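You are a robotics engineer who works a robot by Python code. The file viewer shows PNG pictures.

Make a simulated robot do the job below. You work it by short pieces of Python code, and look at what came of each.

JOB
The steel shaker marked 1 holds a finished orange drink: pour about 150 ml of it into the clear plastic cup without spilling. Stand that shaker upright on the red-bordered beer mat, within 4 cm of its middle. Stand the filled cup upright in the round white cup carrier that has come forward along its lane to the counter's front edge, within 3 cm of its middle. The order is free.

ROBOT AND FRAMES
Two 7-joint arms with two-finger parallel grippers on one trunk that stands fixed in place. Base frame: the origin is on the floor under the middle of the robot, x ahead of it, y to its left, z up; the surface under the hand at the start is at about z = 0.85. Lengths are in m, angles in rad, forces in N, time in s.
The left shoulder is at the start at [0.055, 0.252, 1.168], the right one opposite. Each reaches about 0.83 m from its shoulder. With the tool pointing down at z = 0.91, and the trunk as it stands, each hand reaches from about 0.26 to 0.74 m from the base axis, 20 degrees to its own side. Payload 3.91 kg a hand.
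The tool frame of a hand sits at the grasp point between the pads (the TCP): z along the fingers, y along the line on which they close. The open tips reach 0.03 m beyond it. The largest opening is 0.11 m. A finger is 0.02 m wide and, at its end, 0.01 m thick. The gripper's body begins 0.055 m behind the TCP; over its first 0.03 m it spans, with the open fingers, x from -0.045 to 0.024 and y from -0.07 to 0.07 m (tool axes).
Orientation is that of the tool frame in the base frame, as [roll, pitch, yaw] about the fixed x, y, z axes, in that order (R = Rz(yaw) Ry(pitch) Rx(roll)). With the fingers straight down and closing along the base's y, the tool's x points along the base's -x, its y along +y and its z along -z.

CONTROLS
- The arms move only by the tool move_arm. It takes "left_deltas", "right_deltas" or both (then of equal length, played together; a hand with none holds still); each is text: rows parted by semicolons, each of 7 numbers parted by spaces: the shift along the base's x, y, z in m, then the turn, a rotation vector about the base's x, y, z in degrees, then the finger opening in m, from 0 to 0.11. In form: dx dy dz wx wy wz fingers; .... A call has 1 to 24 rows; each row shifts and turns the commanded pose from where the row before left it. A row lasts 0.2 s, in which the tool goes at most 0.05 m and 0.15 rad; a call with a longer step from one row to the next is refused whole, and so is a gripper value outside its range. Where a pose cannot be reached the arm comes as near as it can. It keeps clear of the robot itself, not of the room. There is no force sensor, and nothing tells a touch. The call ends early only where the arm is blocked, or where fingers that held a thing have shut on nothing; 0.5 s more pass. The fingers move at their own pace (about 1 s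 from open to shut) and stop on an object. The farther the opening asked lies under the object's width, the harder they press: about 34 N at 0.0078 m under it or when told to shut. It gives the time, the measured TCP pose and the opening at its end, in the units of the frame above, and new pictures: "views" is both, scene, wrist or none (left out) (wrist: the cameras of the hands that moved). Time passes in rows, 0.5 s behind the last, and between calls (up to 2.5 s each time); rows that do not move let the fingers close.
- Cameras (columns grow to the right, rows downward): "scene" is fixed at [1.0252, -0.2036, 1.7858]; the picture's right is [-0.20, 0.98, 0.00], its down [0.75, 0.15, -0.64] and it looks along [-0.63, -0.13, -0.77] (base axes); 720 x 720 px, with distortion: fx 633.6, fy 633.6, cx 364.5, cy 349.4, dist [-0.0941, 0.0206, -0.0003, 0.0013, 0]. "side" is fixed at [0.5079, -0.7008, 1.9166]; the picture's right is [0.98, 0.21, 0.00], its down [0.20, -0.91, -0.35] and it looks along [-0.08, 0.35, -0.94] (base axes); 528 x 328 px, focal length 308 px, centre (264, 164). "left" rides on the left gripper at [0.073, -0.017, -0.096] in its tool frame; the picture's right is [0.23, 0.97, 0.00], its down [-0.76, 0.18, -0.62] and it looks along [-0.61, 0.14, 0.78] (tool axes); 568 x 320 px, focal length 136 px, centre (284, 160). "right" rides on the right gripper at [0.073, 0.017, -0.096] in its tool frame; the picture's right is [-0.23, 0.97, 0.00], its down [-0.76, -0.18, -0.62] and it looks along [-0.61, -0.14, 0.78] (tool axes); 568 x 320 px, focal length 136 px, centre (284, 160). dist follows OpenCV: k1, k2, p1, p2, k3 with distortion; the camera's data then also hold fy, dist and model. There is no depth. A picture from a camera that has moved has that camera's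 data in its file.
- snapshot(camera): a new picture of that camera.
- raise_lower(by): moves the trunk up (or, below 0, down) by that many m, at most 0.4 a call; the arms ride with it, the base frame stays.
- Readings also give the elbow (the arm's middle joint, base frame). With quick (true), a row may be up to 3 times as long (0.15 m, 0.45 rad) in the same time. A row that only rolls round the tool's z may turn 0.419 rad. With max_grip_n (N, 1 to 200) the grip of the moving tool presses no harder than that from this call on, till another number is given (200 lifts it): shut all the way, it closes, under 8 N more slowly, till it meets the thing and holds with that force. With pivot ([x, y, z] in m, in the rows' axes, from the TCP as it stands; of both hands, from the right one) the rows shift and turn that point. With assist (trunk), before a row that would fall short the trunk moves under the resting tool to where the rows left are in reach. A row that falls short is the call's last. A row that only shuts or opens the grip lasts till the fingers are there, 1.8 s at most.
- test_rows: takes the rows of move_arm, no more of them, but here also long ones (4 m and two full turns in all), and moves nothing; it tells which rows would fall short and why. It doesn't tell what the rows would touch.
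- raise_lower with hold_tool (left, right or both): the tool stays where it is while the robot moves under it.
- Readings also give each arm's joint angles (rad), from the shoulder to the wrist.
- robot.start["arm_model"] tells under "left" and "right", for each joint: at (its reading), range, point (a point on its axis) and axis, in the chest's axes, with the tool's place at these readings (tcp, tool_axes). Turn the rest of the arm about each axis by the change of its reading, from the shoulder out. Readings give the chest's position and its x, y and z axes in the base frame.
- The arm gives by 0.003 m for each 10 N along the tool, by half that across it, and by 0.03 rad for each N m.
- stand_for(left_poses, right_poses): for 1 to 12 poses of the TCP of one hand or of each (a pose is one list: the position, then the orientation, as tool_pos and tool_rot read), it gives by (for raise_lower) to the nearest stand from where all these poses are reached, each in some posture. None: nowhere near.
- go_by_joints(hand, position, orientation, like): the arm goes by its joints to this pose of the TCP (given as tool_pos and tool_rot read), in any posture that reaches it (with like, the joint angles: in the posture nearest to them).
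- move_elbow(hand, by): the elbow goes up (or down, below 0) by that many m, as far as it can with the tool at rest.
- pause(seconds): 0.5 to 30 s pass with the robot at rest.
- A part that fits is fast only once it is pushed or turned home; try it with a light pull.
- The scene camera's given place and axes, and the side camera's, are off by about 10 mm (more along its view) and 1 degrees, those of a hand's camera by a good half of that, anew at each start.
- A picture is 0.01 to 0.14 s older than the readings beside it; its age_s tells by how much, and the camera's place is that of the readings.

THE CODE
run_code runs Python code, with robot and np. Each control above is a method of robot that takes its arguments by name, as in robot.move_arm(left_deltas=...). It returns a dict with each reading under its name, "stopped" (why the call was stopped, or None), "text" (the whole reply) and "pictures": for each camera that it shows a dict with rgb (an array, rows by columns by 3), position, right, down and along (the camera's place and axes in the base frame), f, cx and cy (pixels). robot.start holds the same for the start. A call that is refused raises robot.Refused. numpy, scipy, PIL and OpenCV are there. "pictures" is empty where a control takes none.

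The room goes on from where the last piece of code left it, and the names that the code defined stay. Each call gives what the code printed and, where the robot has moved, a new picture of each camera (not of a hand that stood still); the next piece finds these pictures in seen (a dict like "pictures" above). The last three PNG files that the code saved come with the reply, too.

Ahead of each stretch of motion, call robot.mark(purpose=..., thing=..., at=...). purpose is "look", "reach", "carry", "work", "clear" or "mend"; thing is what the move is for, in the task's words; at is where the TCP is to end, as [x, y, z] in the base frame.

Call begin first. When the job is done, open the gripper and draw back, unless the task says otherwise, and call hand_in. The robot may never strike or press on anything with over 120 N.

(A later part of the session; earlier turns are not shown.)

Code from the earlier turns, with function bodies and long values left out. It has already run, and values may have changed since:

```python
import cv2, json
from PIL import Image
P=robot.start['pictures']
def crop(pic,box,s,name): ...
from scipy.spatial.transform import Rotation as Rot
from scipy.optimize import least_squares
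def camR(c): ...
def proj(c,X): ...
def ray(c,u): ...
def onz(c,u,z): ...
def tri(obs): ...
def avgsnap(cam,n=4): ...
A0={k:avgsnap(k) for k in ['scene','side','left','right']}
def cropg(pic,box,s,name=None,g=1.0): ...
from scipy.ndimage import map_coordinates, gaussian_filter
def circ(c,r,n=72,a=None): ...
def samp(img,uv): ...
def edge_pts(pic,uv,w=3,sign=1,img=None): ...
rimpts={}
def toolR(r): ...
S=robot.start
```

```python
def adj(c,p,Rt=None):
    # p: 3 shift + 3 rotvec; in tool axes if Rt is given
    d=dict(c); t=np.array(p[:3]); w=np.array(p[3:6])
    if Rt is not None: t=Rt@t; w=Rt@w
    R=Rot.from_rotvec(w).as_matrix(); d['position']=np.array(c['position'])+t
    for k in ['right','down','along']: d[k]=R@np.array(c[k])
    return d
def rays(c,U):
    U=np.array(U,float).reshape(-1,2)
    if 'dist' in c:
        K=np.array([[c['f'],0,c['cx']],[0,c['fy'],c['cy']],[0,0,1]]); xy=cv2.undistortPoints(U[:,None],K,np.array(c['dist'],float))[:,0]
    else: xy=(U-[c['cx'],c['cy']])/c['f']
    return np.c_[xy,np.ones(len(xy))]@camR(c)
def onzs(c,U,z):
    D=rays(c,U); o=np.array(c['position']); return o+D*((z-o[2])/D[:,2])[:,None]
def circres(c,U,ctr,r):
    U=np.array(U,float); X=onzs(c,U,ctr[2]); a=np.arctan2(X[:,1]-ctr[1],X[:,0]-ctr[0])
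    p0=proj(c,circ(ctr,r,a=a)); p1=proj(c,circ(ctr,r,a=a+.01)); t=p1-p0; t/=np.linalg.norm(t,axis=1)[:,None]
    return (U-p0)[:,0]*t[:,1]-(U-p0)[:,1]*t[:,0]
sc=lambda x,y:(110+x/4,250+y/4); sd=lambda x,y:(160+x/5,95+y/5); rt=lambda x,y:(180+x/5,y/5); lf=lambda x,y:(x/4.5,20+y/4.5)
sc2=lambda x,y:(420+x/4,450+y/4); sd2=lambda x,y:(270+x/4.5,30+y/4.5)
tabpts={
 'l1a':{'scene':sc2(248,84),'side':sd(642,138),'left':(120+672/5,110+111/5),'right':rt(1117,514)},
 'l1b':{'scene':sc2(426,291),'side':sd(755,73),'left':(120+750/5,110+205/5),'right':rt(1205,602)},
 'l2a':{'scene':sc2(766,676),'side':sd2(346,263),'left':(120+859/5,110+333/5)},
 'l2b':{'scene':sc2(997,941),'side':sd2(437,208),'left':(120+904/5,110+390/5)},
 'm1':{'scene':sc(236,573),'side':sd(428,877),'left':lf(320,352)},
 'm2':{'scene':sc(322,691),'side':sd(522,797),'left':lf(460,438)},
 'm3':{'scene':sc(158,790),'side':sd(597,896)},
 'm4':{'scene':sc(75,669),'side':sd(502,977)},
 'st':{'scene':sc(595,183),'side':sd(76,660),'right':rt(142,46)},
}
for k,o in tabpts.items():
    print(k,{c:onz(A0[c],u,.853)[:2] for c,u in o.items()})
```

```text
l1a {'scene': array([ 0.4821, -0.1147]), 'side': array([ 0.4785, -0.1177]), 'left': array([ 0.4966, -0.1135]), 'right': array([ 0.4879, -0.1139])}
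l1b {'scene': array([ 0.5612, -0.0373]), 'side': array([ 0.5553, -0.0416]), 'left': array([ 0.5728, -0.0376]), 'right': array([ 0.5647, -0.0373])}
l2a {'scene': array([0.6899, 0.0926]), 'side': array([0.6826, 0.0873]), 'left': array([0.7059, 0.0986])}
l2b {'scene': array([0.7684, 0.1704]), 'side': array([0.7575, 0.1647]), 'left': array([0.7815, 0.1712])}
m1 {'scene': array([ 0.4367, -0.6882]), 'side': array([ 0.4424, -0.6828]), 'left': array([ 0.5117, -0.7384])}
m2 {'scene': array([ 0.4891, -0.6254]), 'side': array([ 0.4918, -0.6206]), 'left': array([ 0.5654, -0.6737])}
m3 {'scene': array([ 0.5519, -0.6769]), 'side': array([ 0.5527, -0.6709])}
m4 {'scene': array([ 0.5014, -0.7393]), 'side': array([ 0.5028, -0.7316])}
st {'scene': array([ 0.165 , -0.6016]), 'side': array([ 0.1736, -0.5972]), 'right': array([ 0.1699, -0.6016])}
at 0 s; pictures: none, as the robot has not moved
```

```python
tabpts['m4']['left']=tabpts['m1'].pop('left'); tabpts['m3']['left']=tabpts['m2'].pop('left')
cuprim={'scene':[sc(939,522),sc(1155,527),sc(1047,612),sc(1047,441),sc(965,581),sc(1125,588),sc(1125,466),sc(972,465)],
 'side':[sd(449,300),sd(574,297),sd(512,357),sd(510,239)],
 'right':[rt(774,565),rt(795,506),rt(835,464),rt(910,449),rt(960,505),rt(930,580),rt(795,612)],
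 'left':[lf(728,405),lf(770,358),lf(876,455),lf(835,492),lf(770,465)]}
carrim={'scene':[sc2(84,250),sc2(205,138),sc2(359,275),sc2(235,391),sc2(120,345),sc2(320,180),sc2(120,168),sc2(325,358)],
 'side':[sd(674,160),sd(740,100),sd(812,163),sd(748,226)],
 'right':[rt(990,660),rt(1120,556),rt(1165,600),rt(1035,700),rt(1040,588),rt(1120,666)],
 'left':[lf(1077,565),lf(1125,525),lf(1190,580),lf(1143,620)]}
TP={h:(np.array(S[h+'_tool_pos']),toolR(S[h+'_tool_rot'])) for h in ['left','right']}
tipown={'right':[(1,-1,228,144.8),(-1,-1,236,158),(1,1,340.2,121.4),(-1,1,339.8,138)],'left':[(1,-1,229,126.4),(-1,-1,229.4,142.4),(1,1,337,149.2),(-1,1,329.6,162)]}
tipscene=[('right',-1,237.9,237.9),('right',1,317.6,249.4),('left',-1,545,228.1),('left',1,633,240.6)]
tipside=[('right',-1,-1,202+248/14,188+110/14),('left',-1,-1,190+578/12,537/12),('left',-1,1,190+483/12,535/12)]
names=list(tabpts); cams=['scene','side','left','right']
def unpack(x):
    C={k:adj(A0[k],x[6*i:6*i+6],TP[k][1] if k in TP else None) for i,k in enumerate(cams)}
    d=dict(zt=x[24],sh=x[25:29],cup=x[29:33],car=x[33:37],L=x[37],w=x[38],pts=x[39:39+2*len(names)].reshape(-1,2)); return C,d
def res(x,verbose=False):
    C,d=unpack(x); r={}
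    r['prior']=np.concatenate([x[6*i:6*i+6]/(np.array([.007]*3+[.011]*3) if i<2 else np.array([.004]*3+[.006]*3)) for i in range(4)])
    r['zt']=[(d['zt']-.85)/.006,(d['L']-.028)/.004,(d['w']-.01)/.002]
    for n,p in zip(names,d['pts']):
        r[n]=np.concatenate([(proj(C[c],[*p,d['zt']+(.002 if n[0]=='m' else 0)])[0]-u)/.5 for c,u in tabpts[n].items()])
    r['sh']=np.concatenate([circres(C[c],rimpts[c],d['sh'][:3],d['sh'][3])/(1.0 if c!='left' else 2) for c in cams])
    r['cup']=np.concatenate([circres(C[c],cuprim[c],d['cup'][:3],d['cup'][3])/.6 for c in cams])
    r['car']=np.concatenate([circres(C[c],carrim[c],d['car'][:3],d['car'][3])/.6 for c in cams])
    r['own']=np.concatenate([(proj(C[h],TP[h][0]+TP[h][1]@[a*d['w'],b*.055,d['L']])[0]-[u,v])/1. for h in TP for a,b,u,v in tipown[h]])
    r['ts']=np.concatenate([(proj(C['scene'],TP[h][0]+TP[h][1]@[-d['w'],b*.059,d['L']])[0]-[u,v])/1. for h,b,u,v in tipscene])
    r['td']=np.concatenate([(proj(C['side'],TP[h][0]+TP[h][1]@[a*d['w'],b*.063,d['L']])[0]-[u,v])/1. for h,b,a,u,v in tipside])
    if verbose:
        for k,v in r.items(): print(k,np.round(v,1) if len(v)<30 else np.std(v))
    return np.concatenate(list(r.values()))
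x0=np.r_[np.zeros(24),.85,.355,-.533,.992,.046,.419,-.315,.965,.044,.5625,-.119,.855,.055,.028,.01,np.concatenate([onz(A0['scene'],tabpts[n]['scene'],.853)[:2] for n in names])]
F=least_squares(res,x0,loss='soft_l1',x_scale=.01); res(F.x,True); C0,D=unpack(F.x); print(F.x[:24].reshape(4,6)); print(D)
cov=np.linalg.inv(F.jac.T@F.jac); print(np.sqrt(np.diag(cov))[24:39]); XB=F.x.copy()
```

```text
prior [-0.5 -0.5  0.4  0.4 -0.8 -0.   0.2 -0.2  1.9 -0.  -0.4 -0.6  0.4  0.7
  0.6  1.   0.4  0.2 -1.1 -0.   1.2 -1.1 -0.1 -0.6]
zt [ 0.8 -0.2 -0.4]
l1a [ 0.1  0.3  0.3  0.4 -0.  -1.1 -0.  -0.2]
l1b [-0.  -0.4  0.1  0.1  0.7  0.2 -0.1  0.7]
l2a [ 0.1  0.2 -0.4 -0.1 -0.8 -0.8]
l2b [-0.2 -0.1  0.3  0.   1.2  0.6]
m1 [-0.4  0.3 -0.6 -0.7]
m2 [-0.1  0.  -0.1 -0.2]
m3 [ 0.2  0.2  0.5 -0.2 -1.1 -0.1]
m4 [-0.1 -1.7 -0.1  0.7  1.1  1.2]
st [ 0.2  0.2 -0.2  0.6  0.1 -0.1]
sh 0.18638737685029347
cup [-0.9 -0.5  0.3 -0.1 -0.1 -0.6 -0.9 -0.3  0.2  0.2  0.1 -0.5  0.4  0.8
  0.3 -0.3  0.4 -0.   0.3 -0.4  0.8  0.7  1.   0.4]
car [ 0.1  0.6  0.1  0.5 -1.  -1.3 -0.4 -0.2  0.1 -0.2  0.3 -0.4  0.6 -0.4
 -0.   0.5 -0.1  0.7 -0.   0.1  1.3  0.5]
own [ 0.6  0.2  0.5  0.4 -0.4 -0.3 -0.4 -0.   0.6 -0.4  0.4  0.2 -0.5 -0.3
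 -0.6  0.4]
ts [ 0.4  0.2 -1.3 -0.8  1.2 -0.4 -0.6 -0.7]
td [-0.   0.4 -1.1 -0.2  0.6 -1.1]
[[-0.0037 -0.0032  0.0027  0.0042 -0.0087 -0.0005]
 [ 0.0011 -0.0014  0.0132 -0.0003 -0.0043 -0.0071]
 [ 0.0017  0.0026  0.0023  0.0058  0.0024  0.0011]
 [-0.0043 -0.0001  0.0049 -0.0065 -0.0008 -0.0038]]
{'zt': np.float64(0.8547387370678959), 'sh': array([ 0.3604, -0.5304,  0.9933,  0.0455]), 'cup': array([ 0.4255, -0.3133,  0.9677,  0.0428]), 'car': array([ 0.5694, -0.1174,  0.855 ,  0.0544]), 'L': np.float64(0.027379819200623535), 'w': np.float64(0.009139528164999373), 'pts': array([[ 0.4889, -0.1138],
       [ 0.5666, -0.0367],
       [ 0.695 ,  0.0934],
       [ 0.7729,  0.1713],
       [ 0.4464, -0.6831],
       [ 0.4977, -0.6211],
       [ 0.5598, -0.6721],
       [ 0.5082, -0.7346],
       [ 0.1769, -0.5966]])}
[0.0034 0.001  0.001  0.0029 0.0002 0.0011 0.0008 0.003  0.0003 0.0016
 0.0012 0.0035 0.0004 0.0026 0.0004]
at 0 s; pictures: none, as the robot has not moved
```

```python
zt=D['zt']; SH=D['sh'].copy(); CUP=D['cup'].copy(); CAR=D['car'].copy(); MAT=D['pts'][4:8].mean(0); print(MAT)
liq={'side':[(202+x/14,188+y/14) for x,y in [(210,420),(235,335),(300,268),(400,237),(480,250),(520,272)]],
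     'right':[(230+(x-700)/14,72+y/14) for x,y in [(920,260),(940,370),(1000,455),(1090,515),(1180,535),(1270,512),(1320,470)]]}
for k in liq:
    f=least_squares(lambda p:circres(C0[k],liq[k],[SH[0],SH[1],p[0]],p[1]),[.91,.043]); print(k,f.x,f.fun)
f=least_squares(lambda p:np.concatenate([circres(C0[k],liq[k],[SH[0],SH[1],p[0]],p[1]) for k in liq]),[.91,.043]); print(f.x,f.fun)
cb={'scene':[sc(1045,733),sc(1000,720),sc(1090,718),sc(981,690),sc(1106,692)],'right':[rt(745,495),rt(762,455),rt(805,433),rt(752,525)],'side':[sd(512,390),sd(478,372),sd(548,370)],'left':[lf(931,385),lf(910,348),lf(880,340)]}
f=least_squares(lambda p:np.concatenate([circres(C0[k],cb[k],[CUP[0],CUP[1],p[0]],p[1]) for k in cb]),[.855,.028]); print('cupbase',f.x,f.fun)
print('hinge a',tri([(C0['right'],rt(270,586)),(C0['left'],lf(114,213))]))
print('hinge b',tri([(C0['right'],rt(318,630)),(C0['left'],lf(195,280))]))
print('lid tab',tri([(C0['scene'],sc(330,112)),(C0['side'],sd(349,685)),(C0['right'],rt(147,770))]))
def over(pic,box,s,curves,name=None,g=0.8):
    a=np.ascontiguousarray(cropg(pic,box,s,None,g))
    for i,X in enumerate(curves):
        col=[(0,255,0),(255,255,0),(0,255,255),(255,0,0),(255,255,255),(0,0,0)][i%6]
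        for u in (proj(pic,X)-box[:2])*s:
            if np.all(np.abs(u)<1e4): cv2.circle(a,(int(round(u[0]-.5)),int(round(u[1]-.5))),1,col,-1)
    if name: Image.fromarray(a).save(name)
    return a
cur=[circ(SH[:3],SH[3]),circ([*SH[:2],zt],SH[3]),circ(CUP[:3],CUP[3]),circ([*CUP[:2],zt],f.x[1])]
over(C0['scene'],(185,265,410,440),6,cur,'a.png');over(C0['right'],(195,55,385,165),7,cur,'b.png');over(C0['left'],(0,30,220,140),6,cur,'c.png');
```

```text
[ 0.503  -0.6777]
side [0.8765 0.0472] [ 0.1146 -0.0401 -0.0153  0.0453 -0.0324 -0.0734]
right [0.8812 0.0466] [ 0.3669 -0.01    0.1053  0.0918 -0.2182 -0.2913 -0.0559]
[0.8818 0.0463] [ 0.1024  0.0585  0.1335  0.1614 -0.006  -0.1171  0.3116 -0.0425  0.0837
  0.0709 -0.2484 -0.3394 -0.1195]
cupbase [0.8556 0.0283] [-0.1254 -0.531  -0.1823 -0.0999  0.2834  0.2126  0.5057  0.2943 -0.85
  0.278   0.0355 -0.2879  0.1424 -0.1207  0.8714]
hinge a (array([ 0.3715, -0.585 ,  1.    ]), [array([0., 0.]), array([-0., -0.])])
hinge b (array([ 0.397 , -0.5731,  0.9985]), [array([0.1, 0.2]), array([-0.1, -0.3])])
lid tab (array([ 0.3936, -0.604 ,  1.1087]), [array([-1.3,  1.5]), array([-2.3, -0.3]), array([2.1, 1.7])])
at 0 s; pictures: a.png, b.png, c.png
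```

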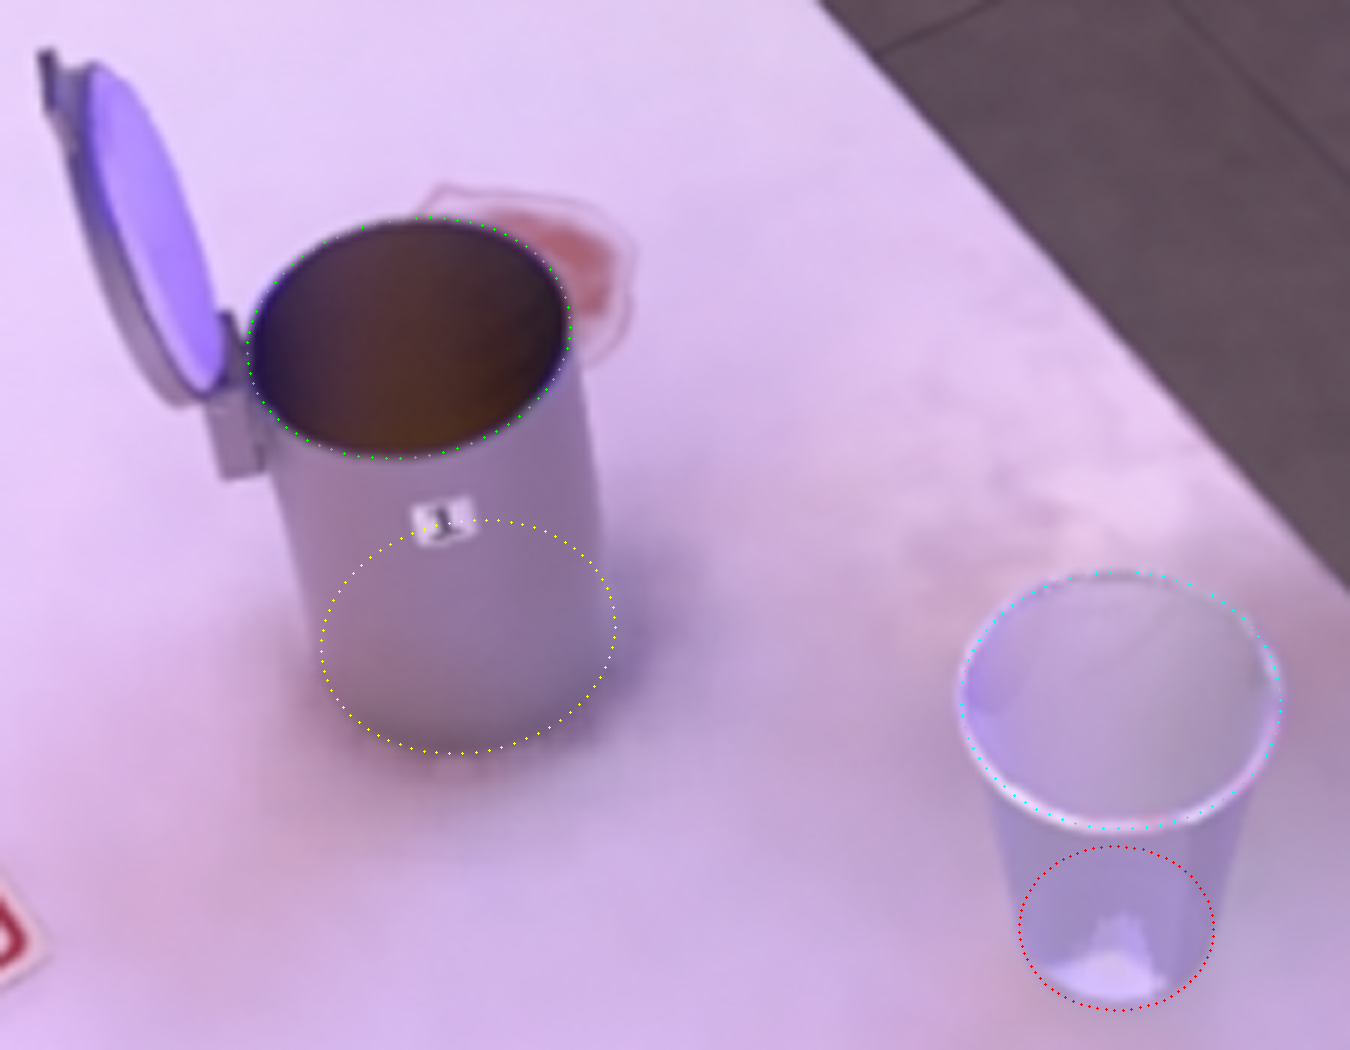

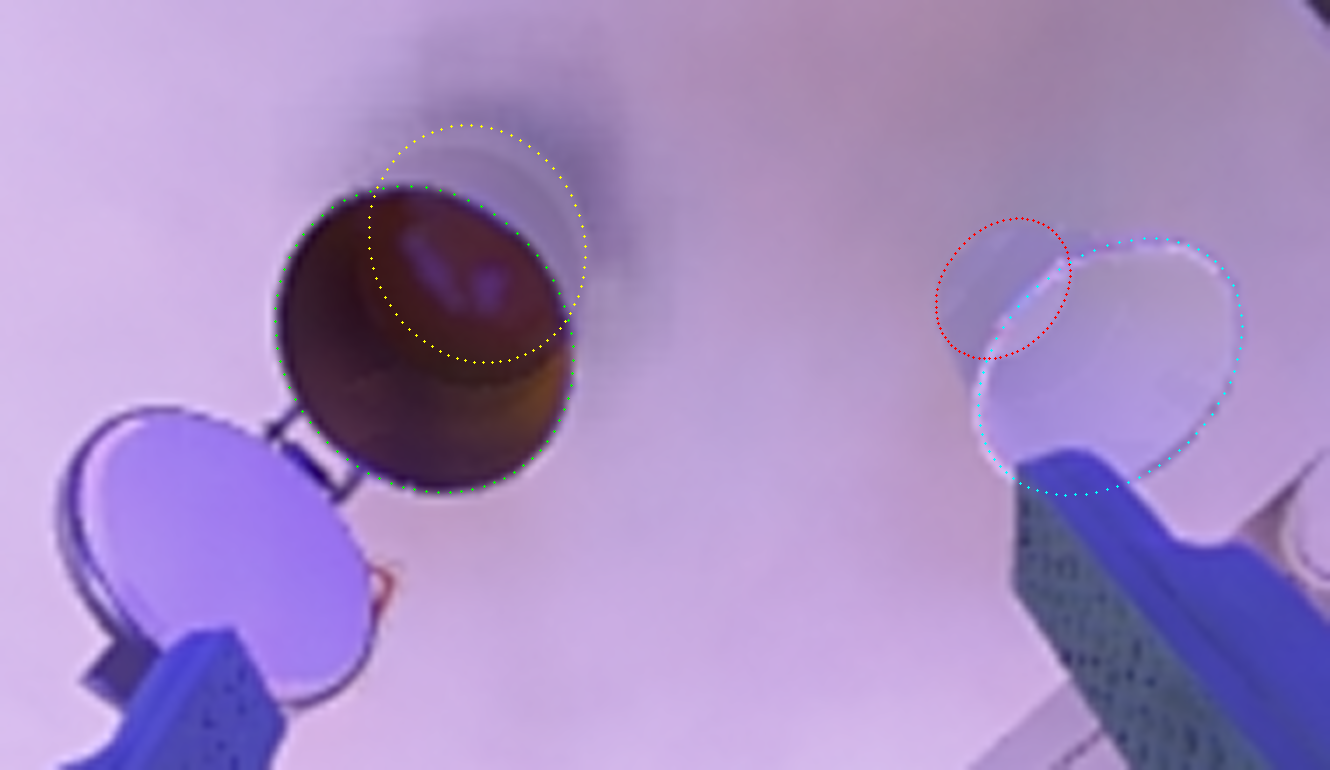

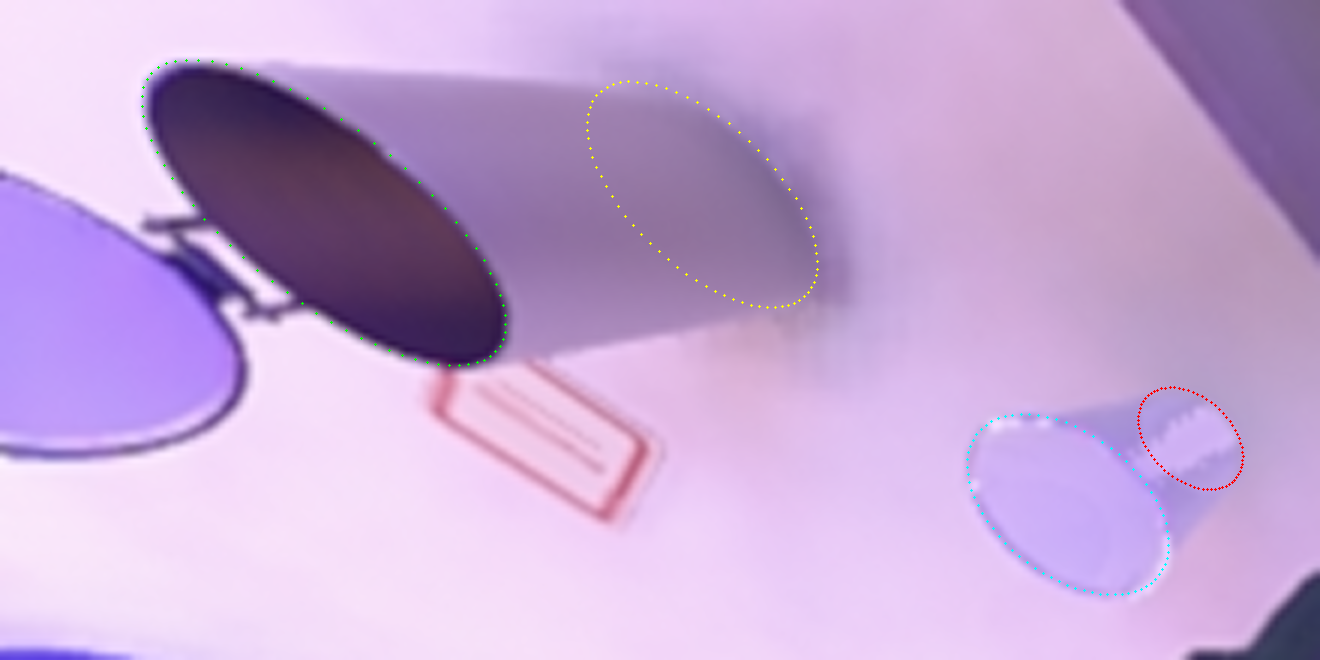

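```python
def silh(c,ctr,zs,r0,r1,sign=1):
    g=c['rgbf'].mean(2) if 'rgbf' in c else c['rgb'].mean(2)
    v=np.array(c['position'][:2])-ctr[:2]; dist=np.linalg.norm(v); a0=np.arctan2(v[1],v[0]); out=[]
    rs=np.arange(r0,r1,.0001)
    for z in zs:
        row=[z]
        for sg in (-1,1):
            a=a0+sg*np.arccos(rs/dist); pr=0
            for dz in np.linspace(-.004,.004,9):
                X=np.c_[ctr[0]+rs*np.cos(a),ctr[1]+rs*np.sin(a),0*rs+z+dz]; pr=pr+samp(g,proj(c,X))/9
            d=sign*np.gradient(gaussian_filter(pr,6)); i=np.argmax(d); row+=[rs[i],d[i]*10]
        out.append(row)
    return np.array(out)
for k in ['left','scene']:
    print(k); print(silh(C0[k],SH,np.arange(.86,.995,.01),.04,.056))
for k in ['left','scene']:
    print('cup',k); print(silh(C0[k],CUP,np.arange(.86,.965,.01),.024,.048))
```

```text
left
[[ 0.86    0.0431  2.7231  0.0413  4.2309]
 [ 0.87    0.0447  3.3522  0.0422  6.4814]
 [ 0.88    0.0456  3.463   0.0437  8.2644]
 [ 0.89    0.0473  6.2309  0.0436 10.4198]
 [ 0.9     0.0473  7.3517  0.0447 14.0354]
 [ 0.91    0.0476  9.6779  0.0444 17.1264]
 [ 0.92    0.0478 14.2961  0.0444 15.3494]
 [ 0.93    0.0477 13.9083  0.0452 17.8862]
 [ 0.94    0.0475 15.6624  0.0449 19.7278]
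 [ 0.95    0.0476 17.1929  0.0446 17.483 ]
 [ 0.96    0.0479 13.982   0.0454 18.3849]
 [ 0.97    0.0483 11.6854  0.0453 16.0021]
 [ 0.98    0.0426 23.3382  0.0418 25.1518]
 [ 0.99    0.0462 41.9889  0.0444 51.0121]]
scene
[[ 0.86    0.0479  5.3169  0.0415  3.0272]
 [ 0.87    0.0472  6.965   0.0422  3.5694]
 [ 0.88    0.047   8.1719  0.0433  4.3576]
 [ 0.89    0.0467  9.3085  0.0447  6.3322]
 [ 0.9     0.0465 12.447   0.0455  9.8741]
 [ 0.91    0.0465 14.1527  0.0461 13.4007]
 [ 0.92    0.0465 16.6506  0.0461 14.1498]
 [ 0.93    0.0466 19.8863  0.0463 19.5112]
 [ 0.94    0.0467 23.0315  0.0461 19.1834]
 [ 0.95    0.0469 10.1564  0.0464 22.7554]
 [ 0.96    0.0497  9.0715  0.046  21.1122]
 [ 0.97    0.0411 12.7481  0.0414 16.5442]
 [ 0.98    0.0439 13.2284  0.0442 27.3674]
 [ 0.99    0.0453 13.3944  0.0451 26.3906]]
cup left
[[0.86   0.045  0.6103 0.0273 1.6342]
 [0.87   0.031  1.1195 0.0291 2.911 ]
 [0.88   0.0317 1.7145 0.0289 3.1183]
 [0.89   0.0334 1.7941 0.0306 3.9826]
 [0.9    0.0335 2.5821 0.0322 3.9546]
 [0.91   0.0351 3.2506 0.0331 5.2508]
 [0.92   0.0362 3.3566 0.0345 4.9833]
 [0.93   0.0298 3.6357 0.0355 6.3076]
 [0.94   0.0324 4.8033 0.0334 4.8942]
 [0.95   0.0371 6.3164 0.0406 9.2484]
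 [0.96   0.0397 5.5048 0.0377 5.4302]]
cup scene
[[ 0.86    0.0297  7.3216  0.0293  7.1345]
 [ 0.87    0.0309  6.3202  0.0304  6.2144]
 [ 0.88    0.0314  6.7464  0.0307  5.4861]
 [ 0.89    0.0329  5.8335  0.032   5.9807]
 [ 0.9     0.0343  4.7779  0.0333  5.5636]
 [ 0.91    0.0356  3.743   0.0345  4.8697]
 [ 0.92    0.0248  3.9307  0.0359  5.1333]
 [ 0.93    0.0312  7.7472  0.0295  6.4083]
 [ 0.94    0.0355  7.7647  0.0347 11.3682]
 [ 0.95    0.0387  7.4726  0.0372  9.7796]
 [ 0.96    0.0414  6.8989  0.0389  7.6513]]
at 0 s; pictures: none, as the robot has not moved
```

```python
AM=S['arm_model']
def fk(h,q,st=S,full=False):
    m=AM[h]; R=np.eye(3); t=np.zeros(3); pts=[]
    for i in range(7):
        a=np.array(m['axis'][i]); a=a/np.linalg.norm(a); p=np.array(m['point'][i]); pts.append(R@p+t)
        th=q[i]-m['at'][i]; K=np.array([[0,-a[2],a[1]],[a[2],0,-a[0]],[-a[1],a[0],0]]); Ri=np.eye(3)+np.sin(th)*K+(1-np.cos(th))*K@K
        t=R@(p-Ri@p)+t; R=R@Ri
    Cx=np.array(st['chest axes']).T; cp=np.array(st['chest position'])
    p=cp+Cx@(R@m['tcp']+t); Rt=Cx@R@np.array(m['tool_axes']).T
    if full: return p,Rt,np.array([cp+Cx@x for x in pts])
    return p,Rt
print(fk('right',S['right_joint angles'],full=True))
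def ik(h,p,R,q0,st=S,w=.01):
    lo,hi=np.array(AM[h]['range']).T
    def f(q):
        a,B=fk(h,q,st); return np.r_[(a-p)*3,Rot.from_matrix(B@R.T).as_rotvec(),w*(q-q0)]
    r=least_squares(f,np.clip(q0,lo+1e-3,hi-1e-3),bounds=(lo,hi)); return r.x,np.linalg.norm(r.fun[:6])
def side(yaw,pitch,up=1):
    y,t=np.radians([yaw,pitch]); z=np.array([np.cos(y)*np.cos(t),np.sin(y)*np.cos(t),-np.sin(t)]); x=up*np.array([np.cos(y)*np.sin(t),np.sin(y)*np.sin(t),np.cos(t)])
    return np.c_[x,np.cross(z,x),z]
def hd(yaw): return np.array([np.cos(np.radians(yaw)),np.sin(np.radians(yaw)),0])
q0=np.array(S['right_joint angles']); p0,R0=TP['right']
for up in (1,-1):
  for yaw in (-20,0,20):
    Rg=side(yaw,10,up); pg=np.array([SH[0],SH[1],zt+.075]); pp=pg-.12*Rg[:,2]
    rv=Rot.from_matrix(Rg@R0.T).as_rotvec()
    for rvv in ([rv,rv-2*np.pi*rv/np.linalg.norm(rv)] if up==1 else [rv]):
        q=q0.copy(); em=0
        for s in np.linspace(0,1,21)[1:]:
            q,e=ik('right',p0+(pp-p0)*s,Rot.from_rotvec(rvv*s).as_matrix()@R0,q); em=max(e,em)
        q2,e=ik('right',pg,Rg,q)
        print(up,yaw,np.degrees(rvv).round(),'err',round(em,3),q.round(2),q2.round(2),fk('right',q2,full=True)[2][3].round(2))
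```

```text
(array([ 0.3543, -0.4695,  1.2055]), array([[-1.    , -0.0022,  0.0036],
       [-0.0023,  1.    , -0.0022],
       [-0.0036, -0.0022, -1.    ]]), array([[ 0.056 , -0.1822,  1.1684],
       [ 0.056 , -0.2522,  1.1684],
       [ 0.0499, -0.3418,  1.2121],
       [ 0.064 , -0.5481,  1.3235],
       [ 0.1609, -0.5399,  1.3569],
       [ 0.3536, -0.4691,  1.3955],
       [ 0.3538, -0.4692,  1.3405]]))
1 -20 [-105.   19.  125.] err 0.279 [-0.32  2.02 -0.95  2.51 -1.03 -1.86 -0.43] [-0.27  2.03 -0.63  2.28 -0.76 -1.49 -0.39] [ 0.16 -0.56  1.26]
1 -20 [ 125.  -22. -149.] err 0.056 [ 2.07  2.52 -2.49  2.51  2.03  0.57  2.04] [ 2.3   2.09 -2.55  2.28  2.34  0.74  1.97] [-0.08 -0.55  1.1 ]
1 0 [-116.    0.  138.] err 0.231 [ 1.01  2.09 -1.94  2.24 -1.66 -1.1  -0.2 ] [ 1.12  1.87 -1.72  2.12 -1.38 -0.85 -0.34] [ 0.01 -0.58  1.22]
1 0 [ 116.   -0. -138.] err 0.09 [ 2.21  2.57 -2.21  2.22  2.86 -0.24  1.32] [ 2.52  2.37 -2.45  2.12  2.84 -0.02  1.29] [-0.13 -0.5   1.03]
1 20 [ 105.   19. -125.] err 0.0 [ 2.25  2.46 -2.16  1.88  2.86 -0.79  1.3 ] [ 2.47  2.24 -2.39  1.91  2.86 -0.49  1.3 ] [-0.1  -0.53  1.06]
1 20 [-125.  -22.  148.] err 0.146 [ 2.29  2.48 -2.15  1.88 -0.34  0.81 -1.78] [ 2.51  2.26 -2.4   1.91 -0.36  0.5  -1.78] [-0.1  -0.52  1.05]
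-1 -20 [-14. -79. -17.] err 0.143 [ 2.12  2.57 -2.49  2.51 -1.07 -0.51  1.99] [ 2.34  2.13 -2.57  2.28 -0.78 -0.71  1.93] [-0.09 -0.54  1.09]
-1 0 [  0. -80.  -0.] err 0.09 [ 2.21  2.57 -2.21  2.22  2.86 -0.24 -1.82] [ 2.52  2.37 -2.45  2.12  2.84 -0.02 -1.85] [-0.13 -0.5   1.03]
-1 20 [ 14. -79.  17.] err 0.0 [ 2.46  2.57 -2.12  1.89  2.55 -0.88 -1.58] [ 2.64  2.36 -2.39  1.91  2.48 -0.57 -1.53] [-0.11 -0.5   1.02]
at 0 s; pictures: none, as the robot has not moved
```

```python
def rows_from(poses,p,R,w):
    out=[]
    for i,(pp,RR) in enumerate(poses):
        ww=w[i] if hasattr(w,'__len__') else w
        out.append(' '.join(f'{v:.5f}' for v in [*(pp-p),*np.degrees(Rot.from_matrix(RR@R.T).as_rotvec()),ww])); p,R=pp,RR
    return '; '.join(out)
def rot(ax,deg): return Rot.from_rotvec(np.array(ax,float)*np.radians(deg)).as_matrix()
Z=np.array([0,0,1.])
def chain(yaw,pitch,up,pyaw,myaw,hg=.075):
    Rg=side(yaw,pitch,up); pg=np.array([SH[0],SH[1],zt+hg])-.004*hd(yaw); pp=pg-.11*Rg[:,2]
    rv=Rot.from_matrix(Rg@R0.T).as_rotvec()
    L=[(p0+(pp-p0)*np.array([min(1,1.4*s),min(1,1.4*s),s]),Rot.from_rotvec(rv*s).as_matrix()@R0) for s in (.25,.5,.75,1)]
    L+=[(pg,Rg),(pg+.05*Z,Rg)]
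    lip=SH[:3]+.046*hd(yaw+90); lt=Rg.T@(lip-pg)
    for tl,hz,bk in ((45,.05,.04),(85,.02,.015),(45,.05,.04)):
        R=rot(hd(pyaw),-tl)@side(pyaw,pitch,up); L.append((CUP[:3]+hz*Z-bk*hd(pyaw+90)-R@lt,R))
    Rm=side(myaw,pitch,up); pm=np.array([*MAT,zt+hg]); L+=[(pm+.04*Z,Rm),(pm,Rm),(pm-.1*Rm[:,2],Rm)]
    return L
for up in (1,-1):
    for yaw,pyaw in ((25,25),(20,5)):
        r=robot.test_rows(right_deltas=rows_from(chain(yaw,10,up,pyaw,0),p0,R0,.11)); print(up,yaw,pyaw,r['text'],'\n')
print(r.keys())
```

```text
1 25 25 right hand would fall short: row 10, 11, 12 (row 10: joint 7 at its end (1 is at the shoulder); short by 0.093 m and 0.314 rad; another posture of the arm reaches the last pose; with assist the robot looks for a place from which the rows are in reach) 

1 20 5 right hand would fall short: row 10, 11, 12 (row 10: joint 7 at its end (1 is at the shoulder); short by 0.057 m and 0.175 rad; another posture of the arm reaches the last pose; with assist the robot looks for a place from which the rows are in reach) 

-1 25 25 every row is in reach 

-1 20 5 every row is in reach 

dict_keys(['stopped', 'text', 'every row is in reach', 'pictures'])
at 0 s; pictures: scene, side
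```

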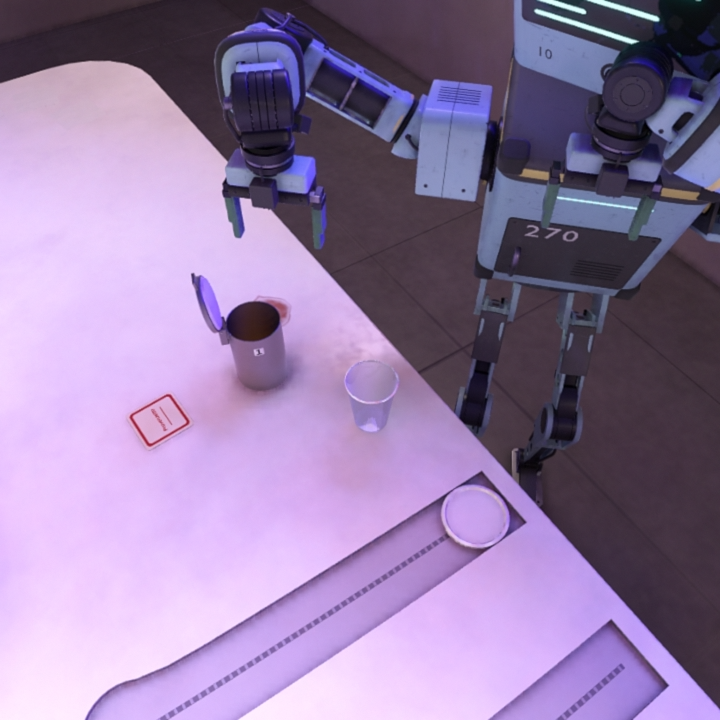

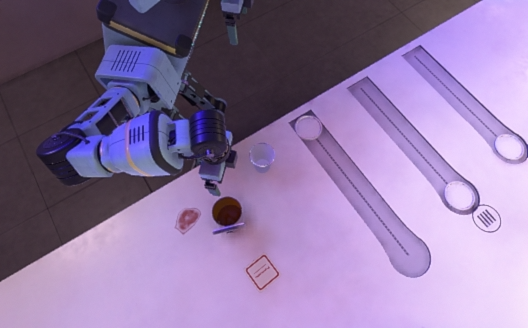

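```python
def family(h,p,R,st=S,n=60,seed=0):
    lo,hi=np.array(AM[h]['range']).T; rng=np.random.default_rng(seed); out=[]
    for i in range(n):
        q,e=ik(h,p,R,rng.uniform(lo,hi),st,w=1e-3)
        if e<2e-3: out.append(np.r_[q,fk(h,q,st,True)[2][3]])
    out=np.array(out); return out[np.argsort(out[:,-1])] if len(out) else out
def ik_el(h,p,R,q0,ez,st=S):
    lo,hi=np.array(AM[h]['range']).T; lo=lo.copy();hi=hi.copy(); lo[[4,6]]=-9; hi[[4,6]]=9
    def f(q):
        a,B,pts=fk(h,q,st,True); return np.r_[(a-p)*3,Rot.from_matrix(B@R.T).as_rotvec(),.1*(pts[3,2]-ez),1e-4*(q-q0)]
    r=least_squares(f,np.clip(q0,lo+1e-3,hi-1e-3),bounds=(lo,hi)); return r.x,np.linalg.norm(r.fun[:6]),fk(h,r.x,st,True)[2][3]
L=chain(25,10,1,25,25)
for ez in (1.25,1.15,1.05):
    q=np.array([1.12,1.87,-1.72,2.12,-1.38,-.85,-.34]); print(ez)
    for p,R in L[3:]:
        q,e,el=ik_el('right',p,R,q,ez); print(q.round(2),round(e,3),el.round(2))
for myaw in (15,25,35):
    print(myaw,robot.test_rows(right_deltas=rows_from(chain(25,10,1,25,myaw),p0,R0,.11))['text'])
```

```text
1.25
[ 1.16  2.02 -1.88  1.79 -2.32 -1.12  0.42] 0.0 [-0.03 -0.56  1.25]
[ 0.29  1.9  -1.09  1.85 -1.92 -1.1   0.18] 0.0 [ 0.08 -0.58  1.25]
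[ 1.07  1.97 -1.54  1.94 -2.21 -0.82  0.42] 0.0 [-0.01 -0.57  1.25]
[ 0.21  1.89 -0.54  2.16 -1.29 -0.71 -1.09] 0.0 [ 0.1  -0.57  1.25]
[ 0.18  1.89 -0.52  2.3  -1.15 -0.89 -1.98] 0.0 [ 0.1  -0.57  1.25]
[ 0.21  1.89 -0.54  2.16 -1.29 -0.71 -1.09] 0.0 [ 0.1  -0.57  1.25]
[ 2.18  1.38 -2.57  0.93 -2.43 -1.07  1.  ] 0.0 [ 0.14 -0.58  1.16]
[ 1.95  1.28 -2.57  0.82 -2.21 -1.18  0.9 ] 0.0 [ 0.17 -0.57  1.14]
[ 2.06  1.5  -2.57  0.85 -2.43 -1.27  0.96] 0.0 [ 0.1  -0.58  1.15]
1.15
[ 1.99  2.25 -2.16  1.79 -3.03 -0.87  0.98] 0.0 [-0.13 -0.53  1.15]
[ 1.98  1.98 -2.23  1.85 -2.68 -0.64  0.69] 0.0 [-0.05 -0.57  1.15]
[ 2.01  2.08 -2.08  1.94 -2.95 -0.57  1.01] 0.0 [-0.08 -0.56  1.15]
[ 2.07  1.73 -2.13  2.16 -4.4   0.3   1.8 ] 0.0 [ 0.03 -0.58  1.15]
[ 2.05  1.73 -2.15  2.3  -4.22  0.5   0.87] 0.0 [ 0.03 -0.58  1.15]
[ 2.07  1.73 -2.13  2.16 -4.4   0.3   1.8 ] 0.0 [ 0.03 -0.58  1.15]
[ 2.    1.42 -2.29  0.93 -2.55 -1.04  1.04] 0.0 [ 0.13 -0.58  1.15]
[ 1.95  1.28 -2.57  0.82 -2.21 -1.18  0.9 ] 0.0 [ 0.17 -0.57  1.14]
[ 2.06  1.5  -2.57  0.85 -2.43 -1.27  0.96] 0.0 [ 0.1  -0.58  1.15]
1.05
[ 2.42  2.46 -2.15  1.79 -3.62 -0.95  1.47] 0.0 [-0.16 -0.48  1.05]
[ 2.53  2.24 -2.39  1.85 -3.53 -0.63  1.39] 0.0 [-0.1  -0.53  1.05]
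[ 2.52  2.28 -2.23  1.94 -3.72 -0.65  1.66] 0.0 [-0.11 -0.52  1.05]
[ 2.63  1.86 -2.57  2.16 -4.12  0.13  1.42] 0.0 [ 0.01 -0.58  1.1 ]
[ 2.57  1.85 -2.57  2.3  -4.09  0.36  0.66] 0.0 [ 0.01 -0.58  1.11]
[ 2.63  1.86 -2.57  2.16 -4.12  0.13  1.42] 0.0 [ 0.01 -0.58  1.1 ]
[ 0.52  1.19  0.02  0.93 -3.66 -1.03  1.54] 0.0 [ 0.1  -0.56  1.05]
[ 0.63  1.2  -0.27  0.82 -3.44 -1.04  1.37] 0.0 [ 0.11 -0.56  1.05]
[ 0.16  1.19  0.33  0.85 -3.57 -1.21  1.42] 0.0 [ 0.05 -0.56  1.05]
15 right hand would fall short: row 10, 11, 12 (row 10: joint 7 at its end (1 is at the shoulder); short by 0.148 m and 0.454 rad; another posture of the arm reaches the last pose; with assist the robot looks for a place from which the rows are in reach)
25 right hand would fall short: row 10, 11, 12 (row 10: joint 7 at its end (1 is at the shoulder); short by 0.17 m and 0.506 rad; another posture of the arm reaches the last pose; with assist the robot looks for a place from which the rows are in reach)
35 right hand would fall short: row 10, 11, 12 (row 10: joint 7 at its end (1 is at the shoulder); short by 0.19 m and 0.593 rad; the last pose is in reach with the trunk moved by -0.05 m; with assist the robot looks for a place from which the rows are in reach)
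at 0 s; pictures: scene, side
```

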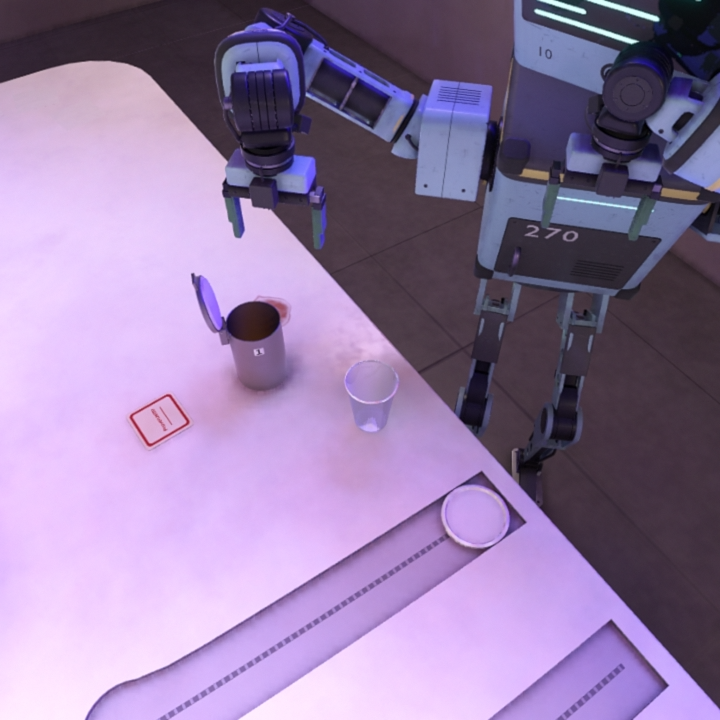

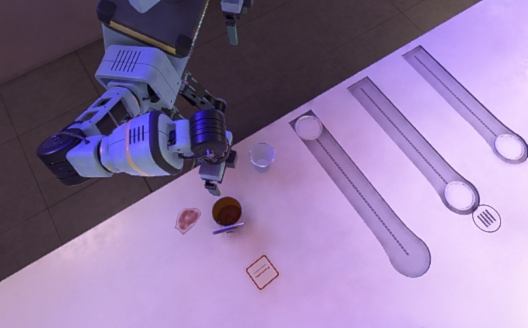

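```python
YAW=25; PIT=12; U=hd(YAW); V=hd(YAW+90)
Rg=side(YAW,PIT,-1); pg=np.array([SH[0],SH[1],zt+.09])-.009*U; pp=pg-.085*Rg[:,2]
def uvz(p): d=np.array(p)-[SH[0],SH[1],0]; return np.stack([d@U,d@V,d@Z],-1)
def box(x,y,z,n=5): return np.array(np.meshgrid(np.linspace(*x,n),np.linspace(*y,n*2),np.linspace(*z,n*2))).reshape(3,-1).T
def handpts(w=.11): return np.vstack([box((-.01,.01),(w/2,w/2+.011),(0,.03),3),box((-.01,.01),(-w/2-.011,-w/2),(0,.03),3),box((-.01,.01),(w/2,w/2+.017),(-.055,0),3),box((-.01,.01),(-w/2-.017,-w/2),(-.055,0),3),box((-.024,.024),(-.07,.07),(-.11,-.055)),box((-.045,-.024),(-.02,.02),(-.1,-.055)),box((.03,.09),(-.005,.04),(-.115,-.08),3),box((-.055,.055),(-.055,.055),(-.25,-.12))])
def clr(p,R):
    X=uvz(p+handpts()@R.T); r=np.hypot(X[:,0],X[:,1])
    dsh=np.hypot(np.maximum(r-.0465,0),np.maximum(X[:,2]-SH[2],0)).min()
    dl=np.linalg.norm(np.maximum(np.abs(X-[0,-.068,1.05])-[.05,.02,.062],0),axis=1).min()
    return np.array([dsh,dl,X[:,2].min()-zt])
qp,e,el=ik_el('right',pp,Rg,np.array([1.16,2.02,-1.88,1.79,.82,1.12,.42]),1.24); print(qp,e,el)
for s in np.linspace(0,1,11):
    q=q0+(qp-q0)*s; p,R=fk('right',q); print(round(s,1),uvz(p),R[:,2],clr(p,R),round(q[5],2))
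def bez(Pts,s):
    Pts=np.array(Pts,float)
    while len(Pts)>1: Pts=Pts[:-1]*(1-s)+Pts[1:]*s
    return Pts[0]
def ease(n,k=.7): 
    t=np.arange(1,n+1)/n; return (1-k)*t+k*(3*t*t-2*t**3)
def W(u,v,z): return np.array([SH[0],SH[1],0])+u*U+v*V+z*Z
def slerp(Ra,Rb,s): return Rot.from_rotvec(Rot.from_matrix(Rb@Ra.T).as_rotvec()*s).as_matrix()@Ra
app=[(bez([p0,W(-.08,.04,1.17),W(-.14,0,1.0),pp],s),slerp(R0,Rg,s)) for s in ease(18)]
for p,R in app: print(uvz(p),clr(p,R))
print(robot.test_rows(right_deltas=rows_from(app+chain(25,12,-1,20,0,.09)[4:10],p0,R0,.11))['text'])
```

```text
[ 1.3789  2.089  -1.8987  1.8545  0.6511  0.9284  0.5766] 1.682295571507103e-08 [-0.0649 -0.5554  1.24  ]
0.0 [0.0202 0.0578 1.2055] [ 0.0036 -0.0022 -1.    ] [0.1823 0.0761 0.3206] -1.75
0.1 [0.036  0.0051 1.1753] [ 0.1928 -0.0603 -0.9794] [0.1525 0.0343 0.2867] -1.49
0.2 [ 0.0402 -0.0482  1.1503] [ 0.3626 -0.1433 -0.9209] [0.1248 0.0128 0.2595] -1.22
0.3 [ 0.0348 -0.0955  1.1293] [ 0.5083 -0.2222 -0.8321] [0.1109 0.0145 0.2374] -0.95
0.4 [ 0.0232 -0.1314  1.11  ] [ 0.6319 -0.2721 -0.7257] [0.107  0.     0.2181] -0.68
0.5 [ 0.0082 -0.1523  1.09  ] [ 0.7372 -0.2758 -0.6168] [0.0779 0.     0.1986] -0.41
0.6 [-0.008  -0.156   1.0672] [ 0.8253 -0.2254 -0.5178] [0.0681 0.     0.1715] -0.14
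0.7 [-0.0251 -0.1417  1.041 ] [ 0.8924 -0.1208 -0.4348] [0.0409 0.     0.1345] 0.12
0.8 [-0.0437 -0.1097  1.0125] [ 0.9306  0.0307 -0.3647] [0.0023 0.     0.0983] 0.39
0.9 [-0.0655 -0.0613  0.9849] [ 0.9308  0.2156 -0.2953] [0.     0.031  0.0646] 0.66
1.0 [-0.0921 -0.      0.9624] [ 0.8865  0.4134 -0.2079] [0.0354 0.0245 0.0363] 0.93
[0.013  0.0581 1.2026] [0.1786 0.0735 0.3172]
[0.003  0.0559 1.1979] [0.1729 0.068  0.3115]
[-0.0094  0.0529  1.1905] [0.1644 0.06   0.303 ]
[-0.0235  0.0491  1.1801] [0.1529 0.0492 0.2914]
[-0.0385  0.0446  1.1664] [0.1391 0.036  0.2768]
[-0.0535  0.0395  1.1494] [0.1234 0.0224 0.2591]
[-0.0678  0.0339  1.1296] [0.1067 0.0198 0.2392]
[-0.0807  0.0281  1.1077] [0.0907 0.024  0.2176]
[-0.0915  0.0224  1.0847] [0.0768 0.0291 0.1954]
[-0.0999  0.017   1.0616] [0.0664 0.0326 0.1738]
[-0.1056  0.0122  1.0396] [0.0585 0.0344 0.1537]
[-0.1084  0.0082  1.0197] [0.0514 0.0345 0.1344]
[-0.1087  0.005   1.0025] [0.0467 0.0325 0.1068]
[-0.1069  0.0027  0.9884] [0.0446 0.0292 0.0837]
[-0.1035  0.0012  0.9777] [0.0423 0.0271 0.0654]
[-0.0993  0.0004  0.9701] [0.0396 0.0259 0.0516]
[-0.0953  0.0001  0.9652] [0.0372 0.025  0.042 ]
[-0.0921 -0.      0.9624] [0.0354 0.0245 0.0363]
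every row is in reach
at 0 s; pictures: scene, side
```

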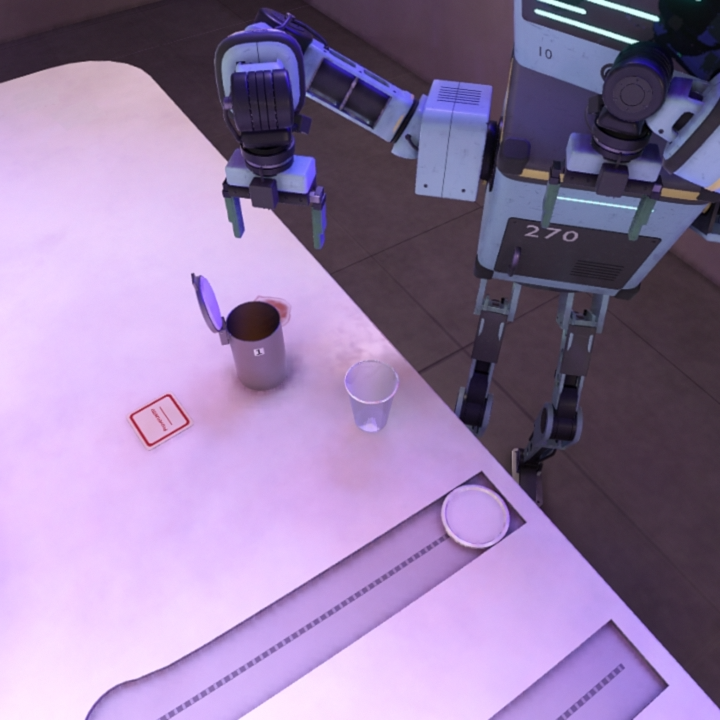

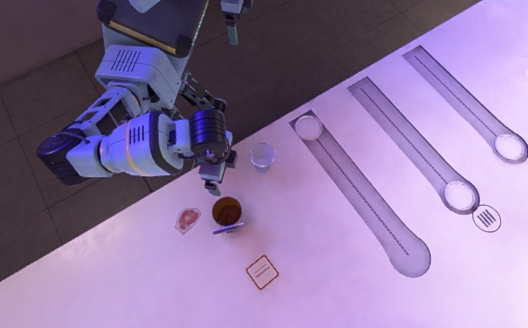

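```python
def mkapp(dip,n=18):
    out=[]
    for s in ease(n):
        p=bez([p0,W(-.15,.04,1.19),W(-.15,0,1.0),pp],s); R=rot(Z,-dip*4*s*(1-s))@slerp(R0,Rg,s); out.append((p,R))
    return out
def simq(poses,q,h='right',st=S,pstart=None,sub=4):
    out=[]; pa,Ra=fk(h,q,st)
    for p,R in poses:
        for k in range(1,sub+1): q,e=ik(h,pa+(p-pa)*k/sub,slerp(Ra,R,k/sub),q,st)
        pa,Ra=p,R; out.append(np.r_[q,e,fk(h,q,st,True)[2][3]])
    return np.array(out)
for dip in (0,15,30):
    a=mkapp(dip); print(dip,np.min([clr(*x) for x in a[:-3]],0))
    print(simq(a,q0)[1::2].round(2))
    rolls=[(pp,Rg@rot(Z,-50*i)) for i in range(1,7)]
    print(robot.test_rows(right_deltas=rows_from(a+rolls,p0,R0,.11))['text'])
```

```text
0 [0.0458 0.0309 0.0659]
[[ 0.84  1.89  0.05  1.93  2.03 -1.83  0.36  0.    0.04 -0.57  1.28]
 [ 1.36  1.98 -0.48  2.03  2.03 -1.69  0.2   0.   -0.03 -0.56  1.26]
 [ 1.64  2.18 -0.85  2.11  2.05 -1.45 -0.04  0.   -0.1  -0.54  1.24]
 [ 1.85  2.32 -1.18  2.15  2.06 -1.24 -0.31  0.   -0.15 -0.51  1.21]
 [ 2.05  2.41 -1.47  2.12  2.09 -1.08 -0.6   0.   -0.17 -0.5   1.16]
 [ 2.25  2.46 -1.73  2.05  2.15 -1.   -0.88  0.   -0.17 -0.48  1.1 ]
 [ 2.44  2.5  -1.91  1.97  2.22 -0.99 -1.11  0.   -0.16 -0.47  1.05]
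 [ 2.58  2.53 -2.02  1.89  2.27 -1.02 -1.27  0.   -0.15 -0.47  1.01]
 [ 2.66  2.54 -2.08  1.85  2.3  -1.04 -1.35  0.   -0.14 -0.46  0.99]]
right hand would fall short: row 21, 22, 23, 24 (row 21: joint 2, 7 at its end (1 is at the shoulder); short by 0.002 m and 0.908 rad; another posture of the arm reaches the last pose; with assist the robot looks for a place from which the rows are in reach)
15 [0.0397 0.036  0.0659]
[[ 0.84  1.9   0.04  1.94  2.03 -1.82  0.41  0.    0.04 -0.57  1.28]
 [ 1.34  2.   -0.46  2.05  2.01 -1.67  0.34  0.   -0.03 -0.56  1.26]
 [ 1.61  2.2  -0.83  2.16  1.99 -1.41  0.19  0.   -0.1  -0.53  1.25]
 [ 1.82  2.36 -1.15  2.24  1.93 -1.16  0.01  0.   -0.16 -0.51  1.22]
 [ 2.02  2.47 -1.46  2.25  1.89 -0.94 -0.26  0.   -0.19 -0.48  1.16]
 [ 2.24  2.53 -1.73  2.18  1.95 -0.84 -0.61  0.   -0.19 -0.47  1.1 ]
 [ 2.46  2.57 -1.91  2.05  2.08 -0.9  -0.96  0.   -0.17 -0.46  1.04]
 [ 2.61  2.57 -2.02  1.93  2.21 -0.98 -1.21  0.   -0.15 -0.46  1.  ]
 [ 2.7   2.56 -2.07  1.85  2.26 -1.07 -1.32  0.   -0.13 -0.46  0.98]]
right hand would fall short: row 21, 22, 23, 24 (row 21: joint 2, 7 at its end (1 is at the shoulder); short by 0.003 m and 0.908 rad; another posture of the arm reaches the last pose; with assist the robot looks for a place from which the rows are in reach)
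30 [0.0335 0.0415 0.0659]
[[ 0.84  1.91  0.03  1.94  2.03 -1.8   0.46  0.    0.04 -0.57  1.28]
 [ 1.32  2.01 -0.45  2.06  2.   -1.66  0.48  0.   -0.03 -0.56  1.27]
 [ 1.57  2.22 -0.79  2.2   1.93 -1.4   0.44  0.   -0.1  -0.53  1.26]
 [ 1.76  2.39 -1.11  2.32  1.78 -1.11  0.36  0.   -0.16 -0.5   1.23]
 [ 1.93  2.51 -1.43  2.37  1.63 -0.83  0.18  0.   -0.19 -0.47  1.19]
 [ 2.13  2.57 -1.73  2.3   1.7  -0.64 -0.26  0.   -0.2  -0.46  1.12]
 [ 2.29  2.57 -1.92  2.14  2.08 -0.63 -0.89  0.   -0.19 -0.46  1.08]
 [ 2.52  2.56 -2.03  1.97  2.25 -0.86 -1.23  0.   -0.16 -0.46  1.02]
 [ 2.63  2.53 -2.09  1.85  2.33 -1.02 -1.37  0.   -0.14 -0.46  1.  ]]
right hand would fall short: row 21, 22, 23, 24 (row 21: joint 2, 7 at its end (1 is at the shoulder); short by 0.002 m and 0.908 rad; another posture of the arm reaches the last pose; with assist the robot looks for a place from which the rows are in reach)
at 0 s; pictures: scene, side
```

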